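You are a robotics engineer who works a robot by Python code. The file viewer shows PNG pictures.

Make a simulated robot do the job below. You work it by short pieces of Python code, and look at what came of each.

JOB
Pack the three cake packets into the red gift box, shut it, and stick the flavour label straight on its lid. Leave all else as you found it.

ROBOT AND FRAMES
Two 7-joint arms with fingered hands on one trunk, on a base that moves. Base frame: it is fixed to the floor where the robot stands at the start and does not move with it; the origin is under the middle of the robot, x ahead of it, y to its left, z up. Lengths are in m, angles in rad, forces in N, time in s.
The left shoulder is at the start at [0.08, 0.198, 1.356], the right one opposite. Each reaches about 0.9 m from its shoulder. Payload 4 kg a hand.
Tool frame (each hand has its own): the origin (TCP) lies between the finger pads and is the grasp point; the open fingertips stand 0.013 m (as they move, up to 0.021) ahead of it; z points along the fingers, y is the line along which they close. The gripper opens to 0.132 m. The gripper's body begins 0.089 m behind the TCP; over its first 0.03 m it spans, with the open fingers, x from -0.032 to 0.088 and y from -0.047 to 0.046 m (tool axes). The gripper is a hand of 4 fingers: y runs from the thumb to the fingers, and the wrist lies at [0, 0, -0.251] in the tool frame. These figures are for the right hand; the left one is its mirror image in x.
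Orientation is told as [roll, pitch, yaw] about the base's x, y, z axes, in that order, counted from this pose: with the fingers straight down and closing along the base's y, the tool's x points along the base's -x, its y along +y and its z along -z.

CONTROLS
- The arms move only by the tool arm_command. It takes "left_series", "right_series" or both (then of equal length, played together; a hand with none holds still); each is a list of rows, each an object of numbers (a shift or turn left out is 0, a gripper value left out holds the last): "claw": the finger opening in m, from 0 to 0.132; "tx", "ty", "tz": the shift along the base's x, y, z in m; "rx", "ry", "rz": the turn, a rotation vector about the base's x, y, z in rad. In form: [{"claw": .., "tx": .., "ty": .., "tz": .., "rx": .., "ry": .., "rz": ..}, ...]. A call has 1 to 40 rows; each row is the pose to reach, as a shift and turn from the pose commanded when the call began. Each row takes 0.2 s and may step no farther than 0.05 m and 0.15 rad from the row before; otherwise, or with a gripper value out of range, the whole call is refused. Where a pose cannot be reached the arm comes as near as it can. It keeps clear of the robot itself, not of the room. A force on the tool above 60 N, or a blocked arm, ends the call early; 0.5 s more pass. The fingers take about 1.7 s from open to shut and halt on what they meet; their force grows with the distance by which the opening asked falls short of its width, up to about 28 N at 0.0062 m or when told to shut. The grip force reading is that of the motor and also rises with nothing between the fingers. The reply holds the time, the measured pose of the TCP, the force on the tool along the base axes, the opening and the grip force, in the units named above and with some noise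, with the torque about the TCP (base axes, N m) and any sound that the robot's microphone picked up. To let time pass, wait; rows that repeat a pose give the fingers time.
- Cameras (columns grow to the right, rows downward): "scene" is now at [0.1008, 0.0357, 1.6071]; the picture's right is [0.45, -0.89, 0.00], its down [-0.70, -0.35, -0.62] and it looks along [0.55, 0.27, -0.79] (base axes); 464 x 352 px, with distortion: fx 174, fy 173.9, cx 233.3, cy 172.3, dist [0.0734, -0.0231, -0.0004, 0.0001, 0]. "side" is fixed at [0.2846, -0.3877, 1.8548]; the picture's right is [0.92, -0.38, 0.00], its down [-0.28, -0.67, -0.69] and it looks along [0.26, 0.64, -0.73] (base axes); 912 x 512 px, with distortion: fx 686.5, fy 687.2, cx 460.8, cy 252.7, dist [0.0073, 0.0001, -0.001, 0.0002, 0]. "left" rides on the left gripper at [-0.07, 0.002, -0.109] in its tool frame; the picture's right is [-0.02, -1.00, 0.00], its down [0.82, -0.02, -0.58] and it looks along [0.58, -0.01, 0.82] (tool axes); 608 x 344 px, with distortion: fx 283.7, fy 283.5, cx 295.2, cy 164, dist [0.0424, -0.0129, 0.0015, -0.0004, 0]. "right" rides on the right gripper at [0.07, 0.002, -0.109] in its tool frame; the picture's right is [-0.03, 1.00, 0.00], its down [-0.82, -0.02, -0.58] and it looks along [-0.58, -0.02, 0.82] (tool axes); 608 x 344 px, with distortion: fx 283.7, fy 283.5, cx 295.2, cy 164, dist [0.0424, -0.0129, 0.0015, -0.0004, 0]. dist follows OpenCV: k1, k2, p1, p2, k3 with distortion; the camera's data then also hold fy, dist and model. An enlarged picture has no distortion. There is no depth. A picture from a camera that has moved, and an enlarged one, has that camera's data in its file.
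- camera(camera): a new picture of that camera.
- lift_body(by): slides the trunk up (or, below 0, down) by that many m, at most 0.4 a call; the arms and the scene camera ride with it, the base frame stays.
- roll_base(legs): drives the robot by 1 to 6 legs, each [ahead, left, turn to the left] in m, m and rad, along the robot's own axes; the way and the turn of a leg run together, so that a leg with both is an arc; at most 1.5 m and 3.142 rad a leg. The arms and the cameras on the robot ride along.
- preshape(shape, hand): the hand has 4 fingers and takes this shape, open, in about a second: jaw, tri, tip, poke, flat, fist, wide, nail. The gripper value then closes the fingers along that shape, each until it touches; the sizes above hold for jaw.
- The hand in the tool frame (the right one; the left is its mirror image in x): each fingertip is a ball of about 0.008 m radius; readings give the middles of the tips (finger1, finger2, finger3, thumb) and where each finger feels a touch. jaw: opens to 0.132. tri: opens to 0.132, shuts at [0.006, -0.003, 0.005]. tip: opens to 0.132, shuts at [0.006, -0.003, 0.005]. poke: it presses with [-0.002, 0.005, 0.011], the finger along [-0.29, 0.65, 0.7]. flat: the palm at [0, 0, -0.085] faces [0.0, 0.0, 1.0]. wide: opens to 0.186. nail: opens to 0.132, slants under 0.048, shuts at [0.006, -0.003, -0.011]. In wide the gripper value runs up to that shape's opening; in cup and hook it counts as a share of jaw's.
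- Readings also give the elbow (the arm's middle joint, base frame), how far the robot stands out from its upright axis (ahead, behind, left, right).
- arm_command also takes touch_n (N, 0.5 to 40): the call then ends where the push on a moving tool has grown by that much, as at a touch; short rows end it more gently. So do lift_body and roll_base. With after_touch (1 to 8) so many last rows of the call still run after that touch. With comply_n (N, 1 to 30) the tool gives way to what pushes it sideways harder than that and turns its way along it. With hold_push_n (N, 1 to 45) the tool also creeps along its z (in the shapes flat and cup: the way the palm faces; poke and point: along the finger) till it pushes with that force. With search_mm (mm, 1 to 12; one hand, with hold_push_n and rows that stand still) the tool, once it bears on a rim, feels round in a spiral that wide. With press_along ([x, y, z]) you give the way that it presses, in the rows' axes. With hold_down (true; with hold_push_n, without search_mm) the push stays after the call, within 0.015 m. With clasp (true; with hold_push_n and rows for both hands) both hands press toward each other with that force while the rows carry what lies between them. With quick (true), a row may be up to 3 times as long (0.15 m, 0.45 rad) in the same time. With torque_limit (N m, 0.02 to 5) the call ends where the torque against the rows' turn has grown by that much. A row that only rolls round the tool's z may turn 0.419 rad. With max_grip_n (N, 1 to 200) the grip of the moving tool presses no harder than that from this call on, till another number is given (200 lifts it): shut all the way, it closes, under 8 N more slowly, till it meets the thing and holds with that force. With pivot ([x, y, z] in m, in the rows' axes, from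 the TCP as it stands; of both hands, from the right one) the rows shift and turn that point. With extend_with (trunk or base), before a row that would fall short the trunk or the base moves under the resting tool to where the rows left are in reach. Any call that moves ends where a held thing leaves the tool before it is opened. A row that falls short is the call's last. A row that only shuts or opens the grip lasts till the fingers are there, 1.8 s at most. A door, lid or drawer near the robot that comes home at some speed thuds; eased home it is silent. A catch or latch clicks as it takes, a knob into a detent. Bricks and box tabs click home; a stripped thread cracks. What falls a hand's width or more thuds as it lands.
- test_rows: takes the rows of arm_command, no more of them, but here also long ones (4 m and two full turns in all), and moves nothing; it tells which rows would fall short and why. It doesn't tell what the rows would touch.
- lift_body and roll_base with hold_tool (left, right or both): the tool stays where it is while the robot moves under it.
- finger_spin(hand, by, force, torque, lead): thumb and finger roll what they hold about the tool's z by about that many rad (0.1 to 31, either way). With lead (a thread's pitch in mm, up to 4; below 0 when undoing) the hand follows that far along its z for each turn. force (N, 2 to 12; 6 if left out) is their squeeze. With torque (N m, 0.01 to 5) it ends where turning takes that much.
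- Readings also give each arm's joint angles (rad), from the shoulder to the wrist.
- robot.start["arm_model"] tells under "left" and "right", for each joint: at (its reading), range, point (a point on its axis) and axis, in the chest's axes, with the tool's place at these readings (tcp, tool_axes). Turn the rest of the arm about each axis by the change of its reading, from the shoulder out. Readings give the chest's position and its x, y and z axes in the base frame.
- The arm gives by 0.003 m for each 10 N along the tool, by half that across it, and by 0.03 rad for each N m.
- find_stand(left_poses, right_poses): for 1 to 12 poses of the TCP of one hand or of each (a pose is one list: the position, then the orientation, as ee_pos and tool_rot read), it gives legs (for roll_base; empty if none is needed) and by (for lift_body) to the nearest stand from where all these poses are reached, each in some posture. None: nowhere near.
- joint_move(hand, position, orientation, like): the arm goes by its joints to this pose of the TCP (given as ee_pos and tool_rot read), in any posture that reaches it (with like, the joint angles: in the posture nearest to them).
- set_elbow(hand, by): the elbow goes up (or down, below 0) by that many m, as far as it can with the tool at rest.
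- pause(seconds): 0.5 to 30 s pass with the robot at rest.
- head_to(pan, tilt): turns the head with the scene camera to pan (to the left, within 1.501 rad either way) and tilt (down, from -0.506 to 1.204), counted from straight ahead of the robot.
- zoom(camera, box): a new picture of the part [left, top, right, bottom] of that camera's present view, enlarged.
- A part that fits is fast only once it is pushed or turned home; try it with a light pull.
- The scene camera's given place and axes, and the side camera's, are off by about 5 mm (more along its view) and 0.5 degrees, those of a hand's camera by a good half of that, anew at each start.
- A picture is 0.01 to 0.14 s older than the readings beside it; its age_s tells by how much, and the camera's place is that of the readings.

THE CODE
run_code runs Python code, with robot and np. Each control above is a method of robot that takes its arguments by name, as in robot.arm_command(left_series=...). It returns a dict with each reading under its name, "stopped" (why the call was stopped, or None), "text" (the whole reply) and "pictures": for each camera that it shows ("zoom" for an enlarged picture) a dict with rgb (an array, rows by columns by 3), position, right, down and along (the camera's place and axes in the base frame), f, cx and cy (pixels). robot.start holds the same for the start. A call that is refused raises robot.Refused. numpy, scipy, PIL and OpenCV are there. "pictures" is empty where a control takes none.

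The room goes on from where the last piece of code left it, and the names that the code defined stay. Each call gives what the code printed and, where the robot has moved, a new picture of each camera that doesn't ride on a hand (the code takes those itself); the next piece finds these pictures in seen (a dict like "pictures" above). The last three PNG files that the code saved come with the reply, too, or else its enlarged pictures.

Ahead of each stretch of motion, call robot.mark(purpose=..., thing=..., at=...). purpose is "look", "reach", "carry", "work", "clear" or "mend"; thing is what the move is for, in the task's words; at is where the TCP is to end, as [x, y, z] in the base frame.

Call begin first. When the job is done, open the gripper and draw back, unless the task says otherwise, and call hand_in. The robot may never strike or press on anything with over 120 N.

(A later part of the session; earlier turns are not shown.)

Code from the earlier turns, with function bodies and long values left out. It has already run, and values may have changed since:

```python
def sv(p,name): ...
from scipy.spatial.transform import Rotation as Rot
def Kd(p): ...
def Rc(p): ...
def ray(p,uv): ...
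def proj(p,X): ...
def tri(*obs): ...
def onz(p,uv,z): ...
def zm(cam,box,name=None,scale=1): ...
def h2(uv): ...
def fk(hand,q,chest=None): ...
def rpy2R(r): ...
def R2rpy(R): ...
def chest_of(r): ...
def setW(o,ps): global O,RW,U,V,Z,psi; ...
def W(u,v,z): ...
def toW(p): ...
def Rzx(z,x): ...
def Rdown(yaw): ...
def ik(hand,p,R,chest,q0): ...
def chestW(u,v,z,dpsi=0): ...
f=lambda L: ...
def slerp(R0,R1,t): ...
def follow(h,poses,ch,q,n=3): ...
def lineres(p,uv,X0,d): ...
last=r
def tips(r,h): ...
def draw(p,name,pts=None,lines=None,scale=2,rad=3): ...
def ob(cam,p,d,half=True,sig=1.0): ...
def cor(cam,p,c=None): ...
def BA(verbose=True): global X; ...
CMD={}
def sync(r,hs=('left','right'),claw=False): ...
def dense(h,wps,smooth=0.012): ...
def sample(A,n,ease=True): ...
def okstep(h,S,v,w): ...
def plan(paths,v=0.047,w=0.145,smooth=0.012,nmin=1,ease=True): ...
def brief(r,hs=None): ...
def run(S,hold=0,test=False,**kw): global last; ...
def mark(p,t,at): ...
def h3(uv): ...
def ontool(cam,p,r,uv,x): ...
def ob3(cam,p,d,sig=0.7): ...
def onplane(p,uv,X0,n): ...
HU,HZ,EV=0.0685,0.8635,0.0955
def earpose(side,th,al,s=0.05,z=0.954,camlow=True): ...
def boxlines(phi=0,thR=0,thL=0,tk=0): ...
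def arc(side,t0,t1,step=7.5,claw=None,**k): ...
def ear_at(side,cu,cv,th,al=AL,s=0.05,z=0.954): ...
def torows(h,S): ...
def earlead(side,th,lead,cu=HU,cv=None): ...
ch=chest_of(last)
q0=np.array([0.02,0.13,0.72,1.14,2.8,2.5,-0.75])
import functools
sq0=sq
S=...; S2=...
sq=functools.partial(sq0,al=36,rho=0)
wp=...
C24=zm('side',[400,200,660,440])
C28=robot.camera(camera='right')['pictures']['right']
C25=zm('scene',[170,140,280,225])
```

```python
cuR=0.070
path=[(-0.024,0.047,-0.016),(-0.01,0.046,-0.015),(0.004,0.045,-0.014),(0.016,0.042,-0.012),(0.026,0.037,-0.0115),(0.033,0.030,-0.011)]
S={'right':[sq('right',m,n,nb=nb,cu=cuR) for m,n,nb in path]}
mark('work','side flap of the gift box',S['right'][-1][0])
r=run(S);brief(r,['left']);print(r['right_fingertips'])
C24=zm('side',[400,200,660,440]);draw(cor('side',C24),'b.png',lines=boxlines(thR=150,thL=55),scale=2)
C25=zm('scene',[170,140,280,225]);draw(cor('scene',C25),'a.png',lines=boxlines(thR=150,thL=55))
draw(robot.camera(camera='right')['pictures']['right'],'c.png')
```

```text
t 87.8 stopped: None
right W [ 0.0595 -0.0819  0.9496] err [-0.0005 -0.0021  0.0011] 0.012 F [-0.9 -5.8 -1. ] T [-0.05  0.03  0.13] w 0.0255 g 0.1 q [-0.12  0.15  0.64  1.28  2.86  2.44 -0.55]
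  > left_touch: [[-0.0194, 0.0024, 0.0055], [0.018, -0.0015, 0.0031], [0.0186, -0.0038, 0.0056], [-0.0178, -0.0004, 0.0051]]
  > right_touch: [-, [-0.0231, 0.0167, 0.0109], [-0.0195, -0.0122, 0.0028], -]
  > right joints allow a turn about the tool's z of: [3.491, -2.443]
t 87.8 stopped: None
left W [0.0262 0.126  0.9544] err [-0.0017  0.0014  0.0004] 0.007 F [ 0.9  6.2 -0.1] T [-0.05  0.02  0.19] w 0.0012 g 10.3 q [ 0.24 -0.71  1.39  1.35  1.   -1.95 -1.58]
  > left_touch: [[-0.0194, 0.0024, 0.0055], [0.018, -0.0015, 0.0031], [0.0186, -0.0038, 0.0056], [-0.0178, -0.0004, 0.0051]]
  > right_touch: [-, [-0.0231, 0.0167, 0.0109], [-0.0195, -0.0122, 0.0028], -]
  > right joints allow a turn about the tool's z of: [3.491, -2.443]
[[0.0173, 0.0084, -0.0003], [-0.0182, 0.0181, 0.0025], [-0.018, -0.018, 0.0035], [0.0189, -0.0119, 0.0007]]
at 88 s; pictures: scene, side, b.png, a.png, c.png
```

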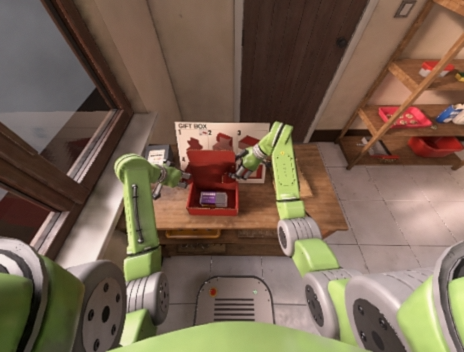

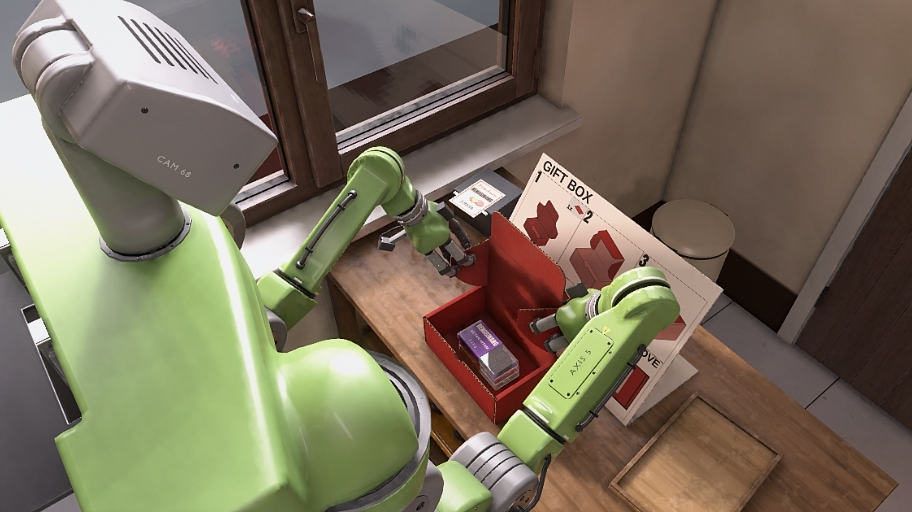

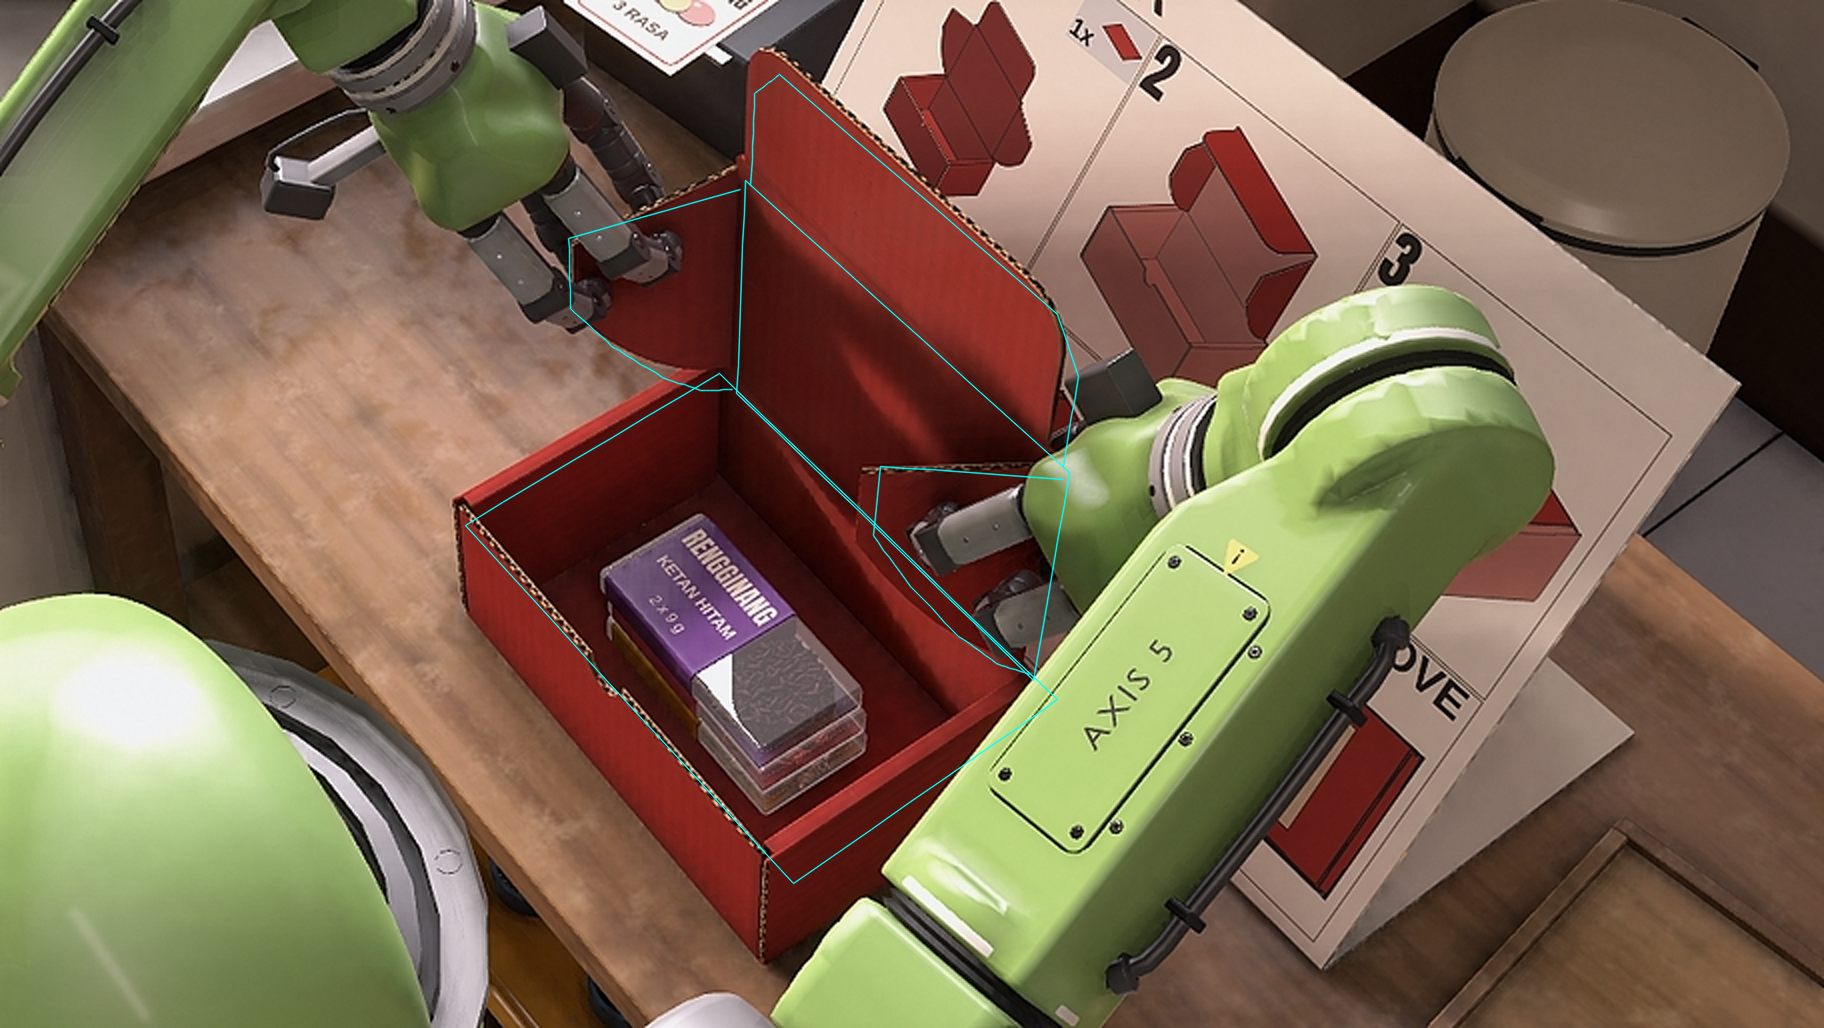

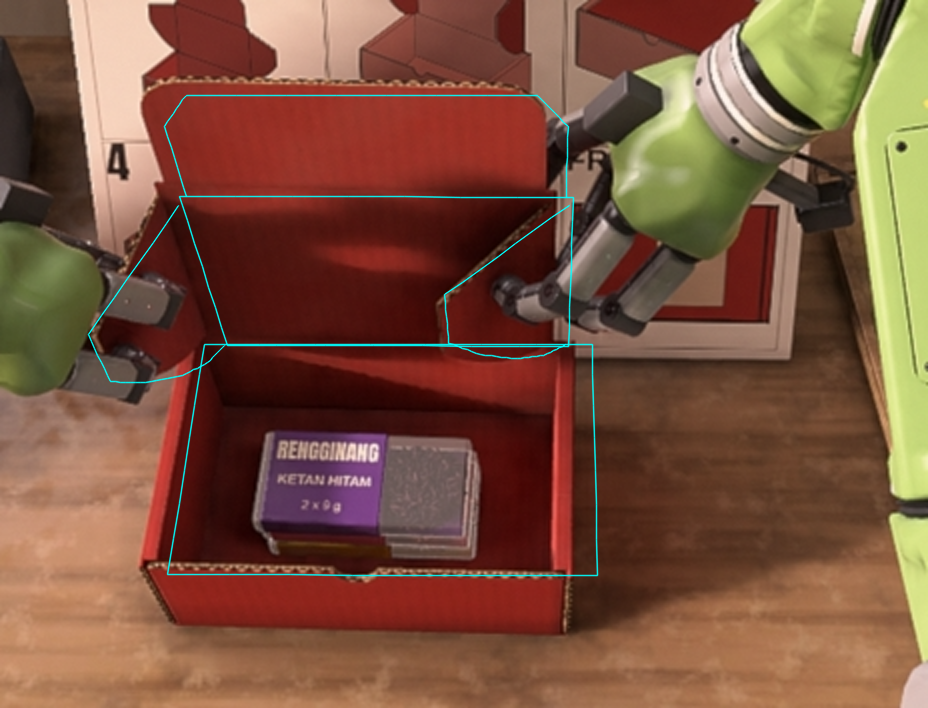

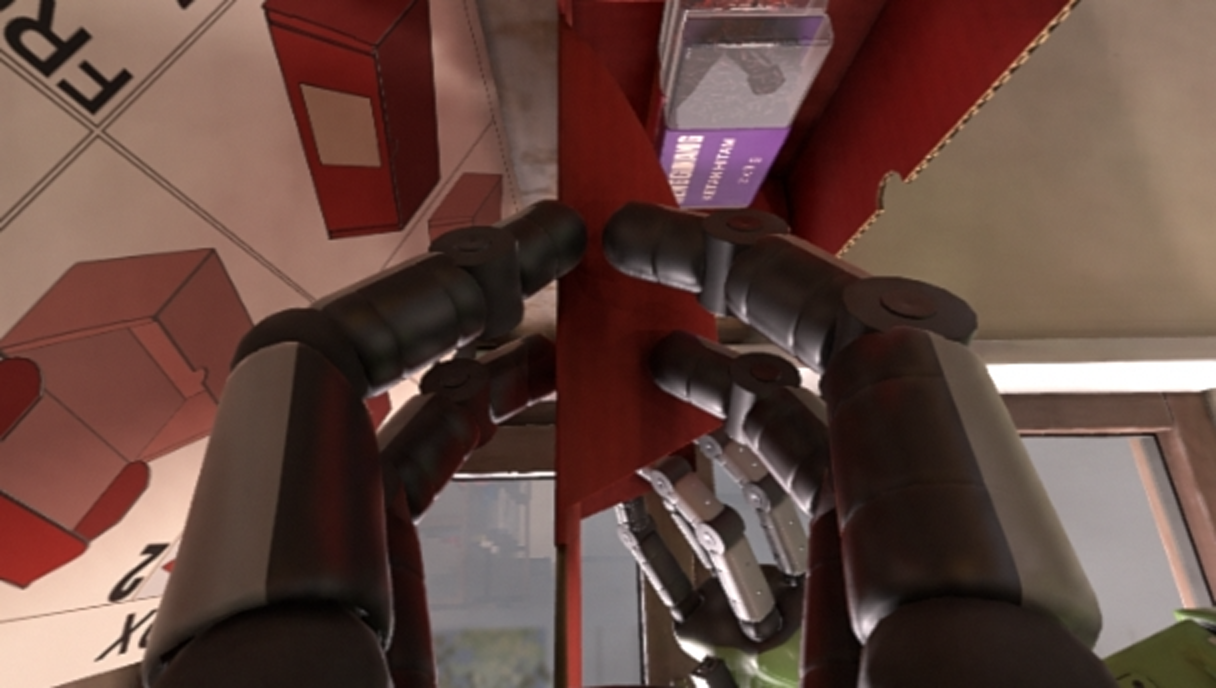

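```python
s_,d_=cor('scene',C25),cor('side',C24)
Q={}
for n,a,b in [('FLtop',(142,563),(455,500)),('FRtop',(573,573),(765,856)),('earRtip',(438,303),(861,467)),('lidL',(156,183),(740,155)),('FRbot',(567,632),(765,962))]:
    Q[n],e=tri((s_,h2(a)),(d_,h2(b)));print(n,toW(Q[n]),e,toW(X[n]))
print('lidR',toW(onz(s_,h2((553,196)),0.999)),toW(onz(s_,h2((156,183)),0.999)))
print(toW(tips(last,'right')))
```

```text
FLtop [-0.0635  0.1225  0.864 ] [0.0008, 0.0008] [-0.0684  0.109   0.8641]
FRtop [-0.0723 -0.0962  0.8724] [0.0008, 0.0008] [-0.0692 -0.1089  0.8641]
earRtip [ 0.0249 -0.0303  0.9704] [0.0003, 0.0003] [ 0.0704 -0.1684  0.9638]
lidL [0.0759 0.1077 0.9991] [0.0003, 0.0003] [0.0702 0.0968 0.9972]
FRbot [-0.0678 -0.0947  0.7837] [0.0002, 0.0002] [-0.0686 -0.1084  0.7823]
lidR [ 0.0685 -0.0858  0.999 ] [0.0764 0.1079 0.999 ]
[[ 0.0511 -0.0962  0.9398]
 [ 0.0414 -0.0656  0.958 ]
 [ 0.0775 -0.0653  0.9573]
 [ 0.0714 -0.097   0.9381]]
at 88 s; pictures: none, as the robot has not moved
```

```python
pr,Rr,_=CMD['right']
mark('work','side flaps of the gift box',earlead('left',122,6)[0])
n=9;SL_=[];SR_=[]
for t in np.linspace(0,1,n+1)[1:]:
    k=min(1,2*t)
    SR_.append((pr-V*0.008*k,Rr,0.018));SL_.append(earlead('left',62+60*t,0+5*t,0.072-0.002*k,0.103-0.002*k))
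print(toW(SL_[0][0]),toW(CMD['left'][0]))
S={'left':SL_,'right':SR_}
run(S,test=True)
r=run(S);print(r['right_fingertips'])
C24=zm('side',[400,200,660,440]);draw(cor('side',C24),'b.png',lines=boxlines(thR=150,thL=122),scale=2)
C25=zm('scene',[170,140,280,225]);draw(cor('scene',C25),'a.png',lines=boxlines(thR=150,thL=122))
draw(robot.camera(camera='right')['pictures']['right'],'c.png')
```

```text
[0.025  0.1207 0.954 ] [0.0275 0.1242 0.954 ]
9 rows; every row is in reach
left fingertips at the last pose, as now bent (base frame): [[0.615, 0.319, 0.938], [0.631, 0.344, 0.958], [0.62, 0.353, 0.957], [0.603, 0.326, 0.939]]
right fingertips at the last pose, as now bent (base frame): [[0.685, 0.168, 0.938], [0.666, 0.195, 0.957], [0.701, 0.204, 0.957], [0.703, 0.172, 0.937]]
t 88.9 stopped: stopped in row 2 (left hand): the arm was blocked (arm near the robot's body); the commanded pose is now the measured one
left W [0.0271 0.1262 0.9535] err [-0.0135  0.0499 -0.0005] 1.142 F [ 0.8  3.  -0.4] T [-0.02  0.01  0.08] w 0.0012 g 10.6 q [ 0.24 -0.69  1.38  1.38  1.02 -2.   -1.54]
right W [ 0.059  -0.0802  0.9488] err [-0.0034  0.0072  0.0003] 0.012 F [-0.4 -2.9 -0.7] T [0.01 0.01 0.25] w 0.0201 g 9.4 q [-0.12  0.16  0.66  1.27  2.83  2.48 -0.56]
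  > left_touch: [[-0.018, 0.0025, 0.0043], [0.0177, 0.0001, 0.0044], [0.0192, -0.0038, 0.0049], [-0.0185, -0.001, 0.0054]]
  > right_touch: [-, [-0.0222, 0.0199, 0.0135], [-0.0194, -0.0112, 0.005], [0.0144, -0.0096, 0.0059]]
  > left joints allow a turn about the tool's z of: [1.745, 0.0]
  > right joints allow a turn about the tool's z of: [3.491, -2.443]
  > stops so far: 1
  > stopped in row 2 (left hand): the arm was blocked (arm near the robot's body); the commanded pose is now the measured one
[[0.018, 0.0032, -0.0002], [-0.0179, 0.0214, 0.0063], [-0.0176, -0.0166, 0.0052], [0.0196, -0.014, 0.0029]]
at 89 s; pictures: scene, side, b.png, a.png, c.png
```

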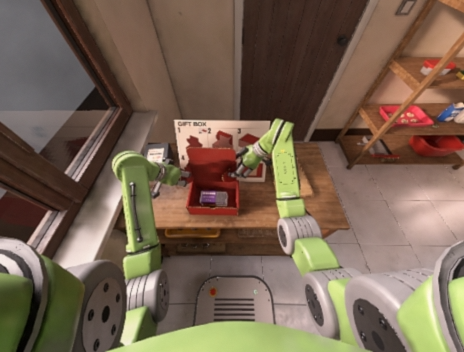

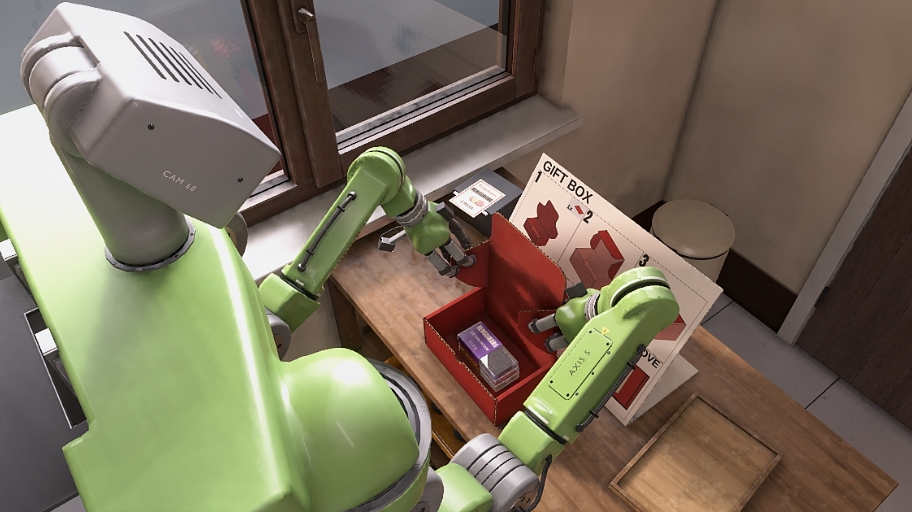

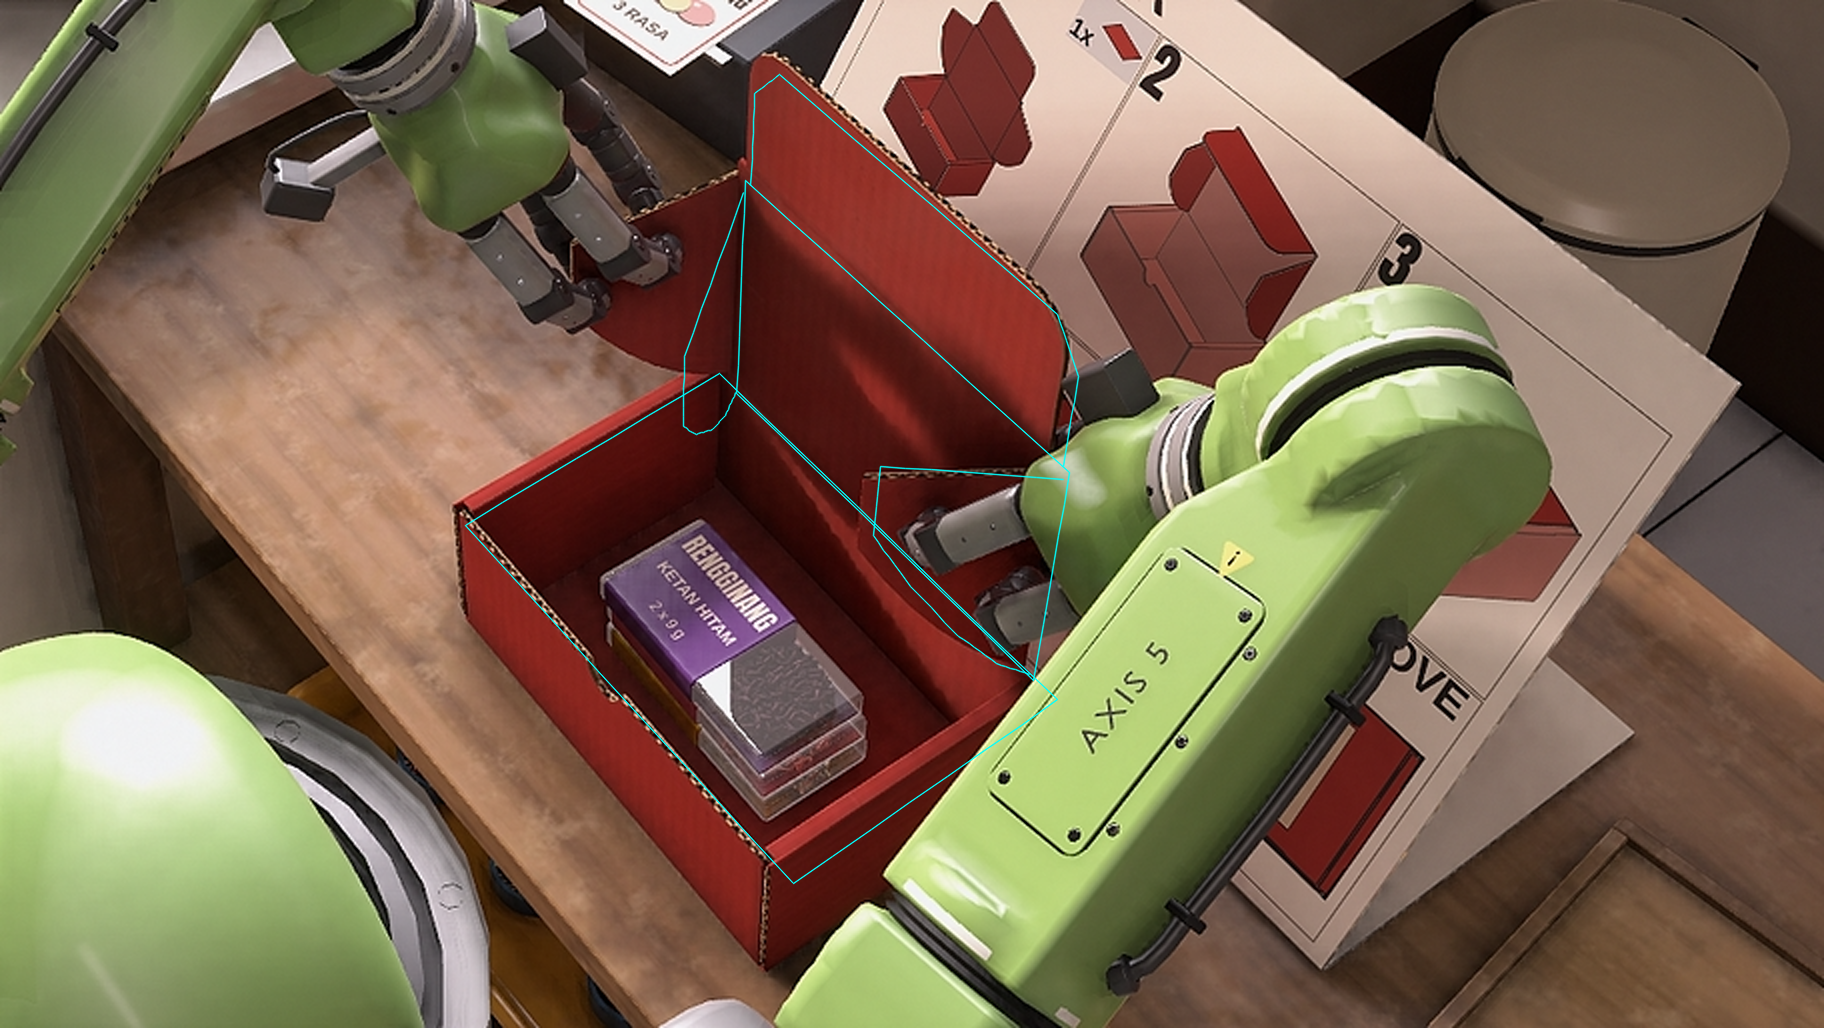

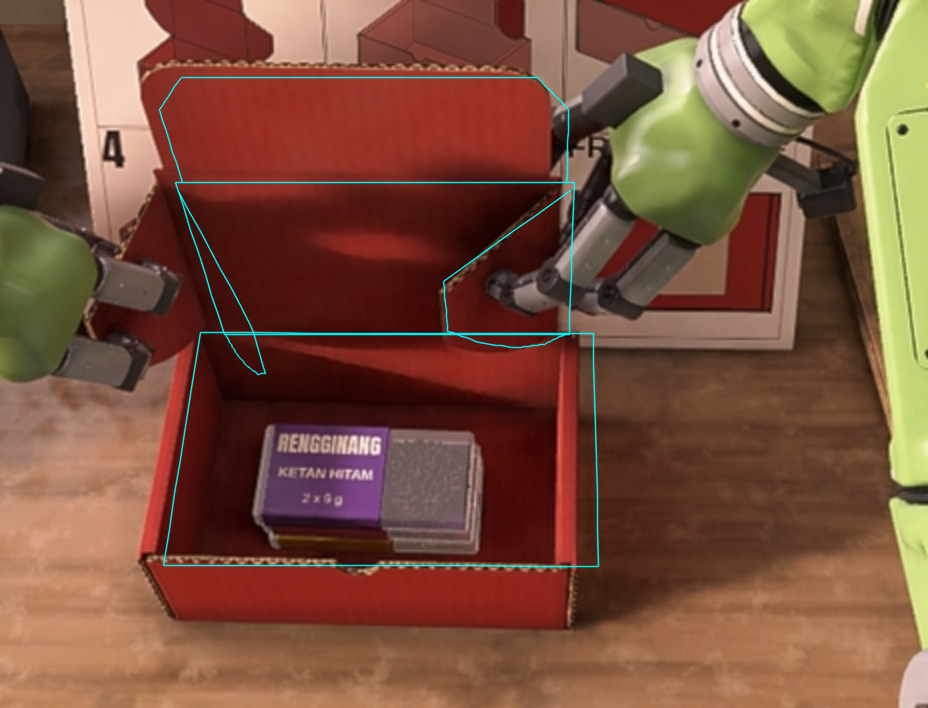

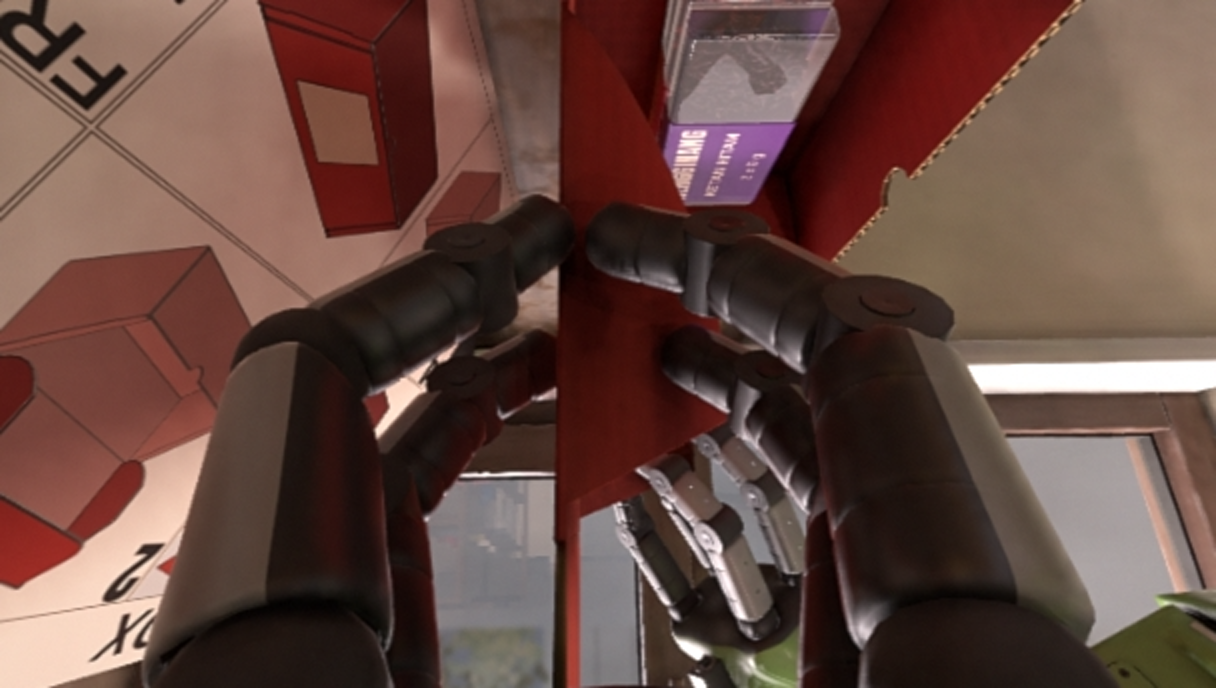

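```python
print(toW(last['chest position']))
pr,Rr,_=CMD['right']
mark('work','side flap of the gift box',pr)
r=run({'right':[(pr,Rr,0.012)]},max_grip_n=16);print(r['right_fingertips']);brief(r,['left'])
C24=zm('side',[400,200,660,440]);draw(cor('side',C24),'b.png',scale=2)
C25=zm('scene',[170,140,280,225]);draw(cor('scene',C25),'a.png')
```

```text
[-0.4732 -0.0822  1.2904]
t 89.5 stopped: None
right W [ 0.0588 -0.0804  0.9486] err [-0.0002 -0.0003 -0.0002] 0.002 F [-0.9 -3.5 -0.9] T [-0.03  0.01  0.32] w 0.0185 g 15.9 q [-0.12  0.16  0.66  1.27  2.83  2.48 -0.57]
  > left_mean force: [0.27, 3.1, -0.65]
  > left_touch: [[-0.0191, 0.0033, 0.0053], [0.0175, 0.0003, 0.0041], [0.0196, -0.0035, 0.0055], [-0.0181, 0.0005, 0.0046]]
  > right_mean force: [-0.16, -2.89, -0.06]
  > right_touch: [-, [-0.0233, 0.0202, 0.0129], [-0.0191, -0.0111, 0.0051], [0.0164, -0.0075, 0.0034]]
  > right joints allow a turn about the tool's z of: [3.491, -2.443]
  > stops so far: 1
[[0.0182, 0.0017, -0.0021], [-0.0179, 0.0214, 0.0063], [-0.0182, -0.0158, 0.0058], [0.0197, -0.0099, 0.0019]]
t 89.5 stopped: None
left W [0.0269 0.1263 0.9536] err [-0.0002  0.      0.0001] 0.004 F [ 1.2  2.6 -1.1] T [-0.03 -0.01  0.11] w 0.0012 g 10.2 q [ 0.24 -0.69  1.38  1.38  1.02 -2.   -1.54]
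  > left_mean force: [0.27, 3.1, -0.65]
  > left_touch: [[-0.0191, 0.0033, 0.0053], [0.0175, 0.0003, 0.0041], [0.0196, -0.0035, 0.0055], [-0.0181, 0.0005, 0.0046]]
  > right_mean force: [-0.16, -2.89, -0.06]
  > right_touch: [-, [-0.0233, 0.0202, 0.0129], [-0.0191, -0.0111, 0.0051], [0.0164, -0.0075, 0.0034]]
  > right joints allow a turn about the tool's z of: [3.491, -2.443]
  > stops so far: 1
at 90 s; pictures: scene, side, b.png, a.png
```

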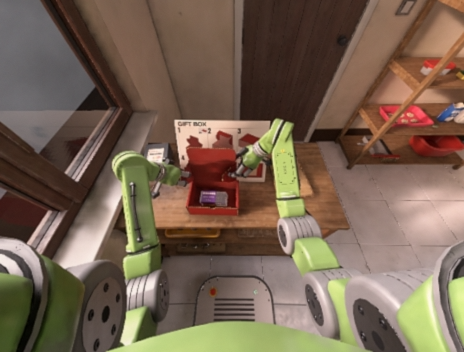

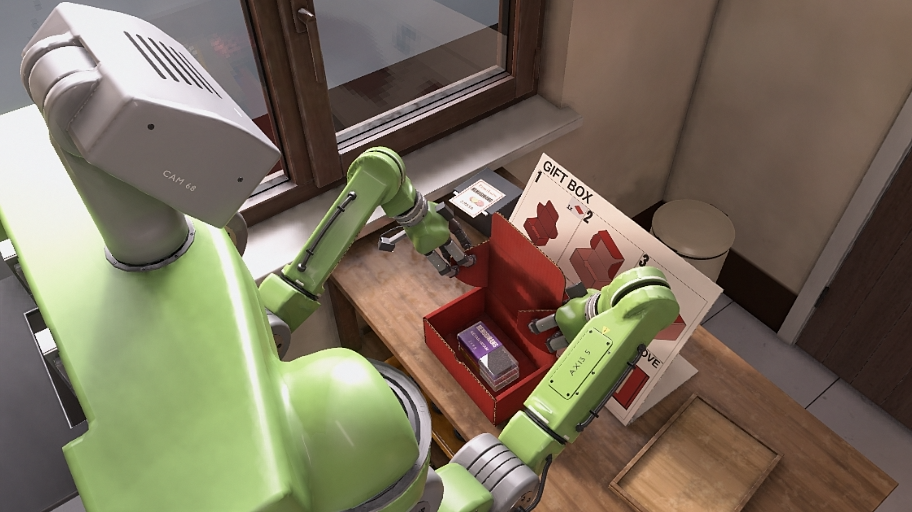

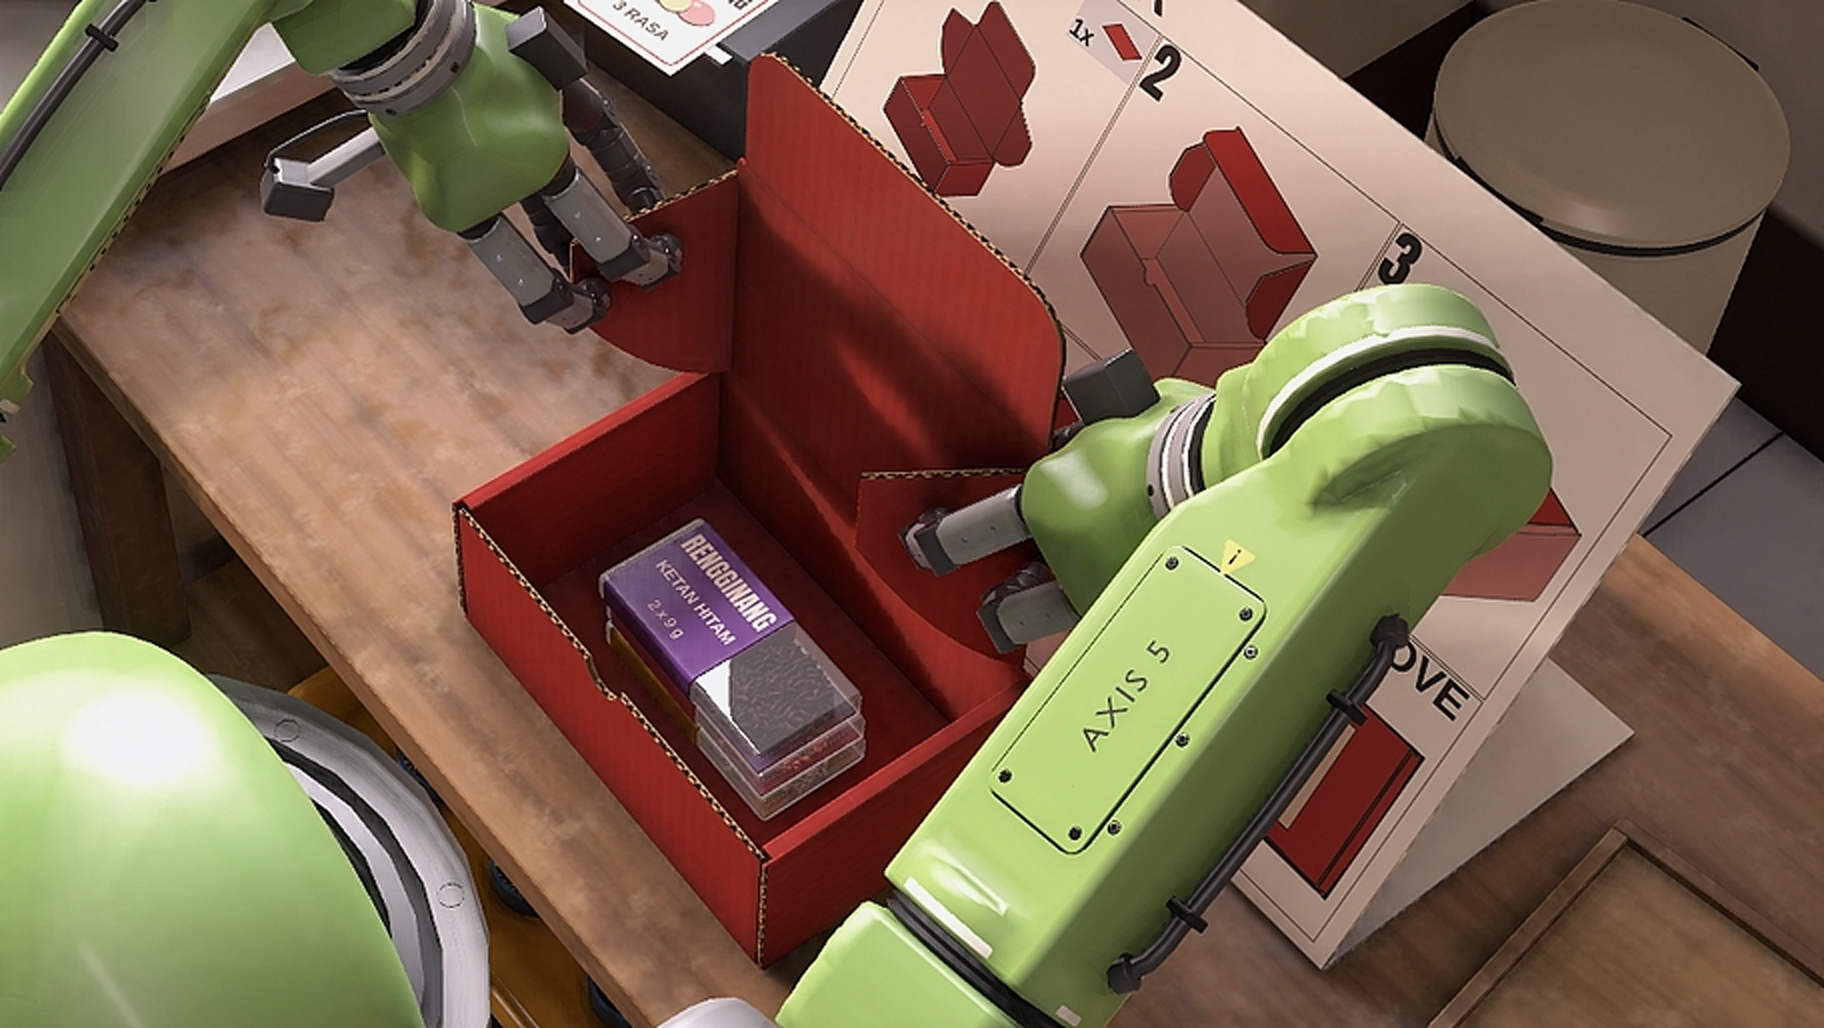

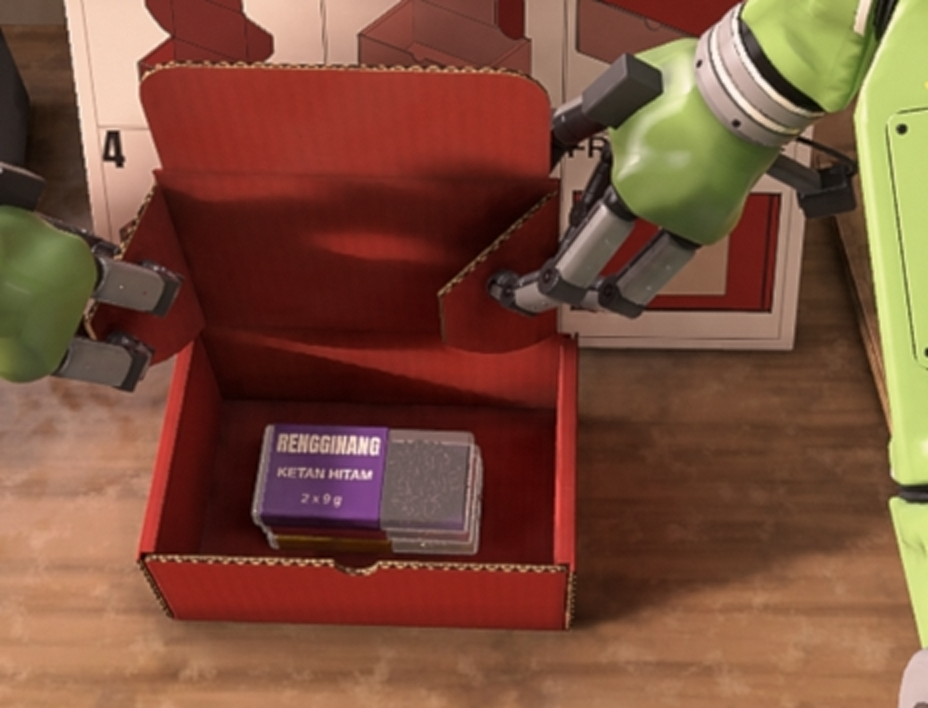

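```python
def tuckpose(tau,lead=0,beta=15,v=-0.05,s=0.044,cu=0.071,cz=0.9985):
    t=np.radians(tau);d=np.cos(t)*Z-np.sin(t)*U;t2=np.radians(tau+lead);d2=np.cos(t2)*Z-np.sin(t2)*U;b=np.radians(beta)
    zt=-np.cos(b)*d2+np.sin(b)*V
    return W(cu,v,cz)+d*s,Rzx(zt,-V)
ch=chest_of(last)
for du,cz in [(0,1.36),(-0.08,1.36),(-0.08,1.28)]:
    c2=(W(-0.473+du,-0.082,cz),ch[1]);print(du,cz)
    for (q,e,em) in follow('right',[tuckpose(t,l) for t,l in [(0,0),(30,10),(60,10),(85,10),(105,10)]],c2,np.array(last['right_joint angles']),2): print('  ',q.round(2),round(e,2),toW(fk('right',q,c2)[2][3]).round(2))
```

```text
0 1.36
   [-0.34  0.27  0.87  0.96  2.29  2.67 -0.65] 0.0 [-0.19 -0.21  1.16]
   [-0.52 -0.22  0.68  1.78  2.48  1.82 -0.17] 0.0 [-0.33 -0.25  1.06]
   [-0.69 -0.42  0.37  1.95  2.33  0.92  0.42] 0.0 [-0.43 -0.31  1.04]
   [-0.74 -0.29  0.01  1.81  1.18  0.57  1.63] 0.0 [-0.44 -0.32  1.03]
   [-0.68 -0.08 -0.14  1.44  0.22  1.    2.25] 0.0 [-0.41 -0.29  1.02]
-0.08 1.36
   [-0.3   0.69  0.49  0.8   2.48  2.41 -0.53] 0.0 [-0.21 -0.2   1.2 ]
   [-0.42  0.07  0.53  1.6   2.58  1.76 -0.22] 0.0 [-0.35 -0.23  1.07]
   [-0.54 -0.18  0.3   1.8   2.55  0.85  0.23] 0.0 [-0.45 -0.27  1.03]
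   [-0.57 -0.06 -0.08  1.69  1.16  0.37  1.76] 0.0 [-0.47 -0.28  1.02]
   [-0.53  0.16 -0.21  1.27  0.05  0.95  2.46] 0.0 [-0.43 -0.25  1.02]
-0.08 1.28
   [-0.3   0.75  0.66  0.66  2.32  2.64 -0.68] 0.0 [-0.2  -0.2   1.17]
   [-0.42  0.12  0.7   1.57  2.45  2.02 -0.36] 0.0 [-0.32 -0.21  1.03]
   [-0.54 -0.17  0.45  1.89  2.54  1.13  0.05] 0.0 [-0.43 -0.25  0.96]
   [-0.57 -0.14  0.08  1.87  1.92  0.39  0.95] 0.0 [-0.47 -0.28  0.94]
   [-0.53  0.05 -0.15  1.61  0.27  0.63  2.38] 0.0 [-0.45 -0.27  0.94]
at 90 s; pictures: none, as the robot has not moved
```

```python
pr,Rr,_=CMD['right']
pt,Rt=tuckpose(0,cu=0.072)
mark('clear','side flap of the gift box',pr-V*0.045)
r=run({'right':[(pr-V*0.002,Rr,0.034)]})
mark('reach','tuck flap of the gift box',pt)
wp=[(pr-V*0.05-U*0.003,Rr,0.04),(W(0.068,-0.135,1.0),slerp(Rr,Rt,.5),0.034),(W(0.072,-0.12,1.043),Rt,0.028)]
S=plan({'right':wp},v=0.03,smooth=0.01)
r=run(S);brief(r,['left']);print(toW(r['chest position']))
C24=zm('side',[400,200,660,440]);draw(cor('side',C24),'b.png',scale=2)
C25=zm('scene',[170,140,280,225]);draw(cor('scene',C25),'a.png')
C28=robot.camera(camera='right')['pictures']['right'];draw(cor('right',C28),'c.png',lines=[[W(0.072,-0.085,0.9985),W(0.072,-0.085,1.07)]])
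```

```text
t 90.2 stopped: None
right W [ 0.0592 -0.0827  0.9502] err [ 0.0003 -0.0005  0.0014] 0.002 F [-0.1 -2.1 -1.6] T [-0.01 -0.03  0.03] w 0.0213 g 0.1 q [-0.11  0.16  0.66  1.27  2.83  2.48 -0.57]
  > left_touch: [[-0.0191, 0.0029, 0.005], [0.0174, 0.0002, 0.0034], [0.0186, -0.0036, 0.005], [-0.0176, -0.0014, 0.0046]]
  > right_touch: [-, [-0.0215, 0.0185, 0.0088], [-0.0187, -0.0108, 0.0046], [0.0161, -0.0081, 0.0035]]
  > right joints allow a turn about the tool's z of: [3.491, -2.443]
  > stops so far: 1
t 92.3 stopped: None
right W [ 0.0728 -0.119   1.0418] err [ 0.0005  0.0012 -0.0012] 0.009 F [0.2 0.  0.4] T [ 0.01  0.02 -0.05] w 0.0278 g 0.1 q [-0.2   0.15  1.26  0.72  2.16  2.84 -0.92]
  > left_touch: [[-0.0198, 0.0014, 0.004], [0.0179, 0.0007, 0.0044], [0.0191, -0.0022, 0.0042], [-0.0175, -0.0007, 0.0046]]
  > right joints allow a turn about the tool's z of: [3.84, -2.269]
  > stops so far: 1
t 92.3 stopped: None
left W [0.0258 0.1254 0.9526] err [-0.0011 -0.0012 -0.0009] 0.004 F [-0.1  1.4  0.6] T [ 0.02 -0.01  0.  ] w 0.0012 g 9.5 q [ 0.23 -0.62  1.22  1.46  1.02 -1.99 -1.55]
  > left_touch: [[-0.0198, 0.0014, 0.004], [0.0179, 0.0007, 0.0044], [0.0191, -0.0022, 0.0042], [-0.0175, -0.0007, 0.0046]]
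  > right joints allow a turn about the tool's z of: [3.84, -2.269]
  > stops so far: 1
[-0.4738 -0.0815  1.3103]
at 92 s; pictures: scene, side, b.png, a.png, c.png
```

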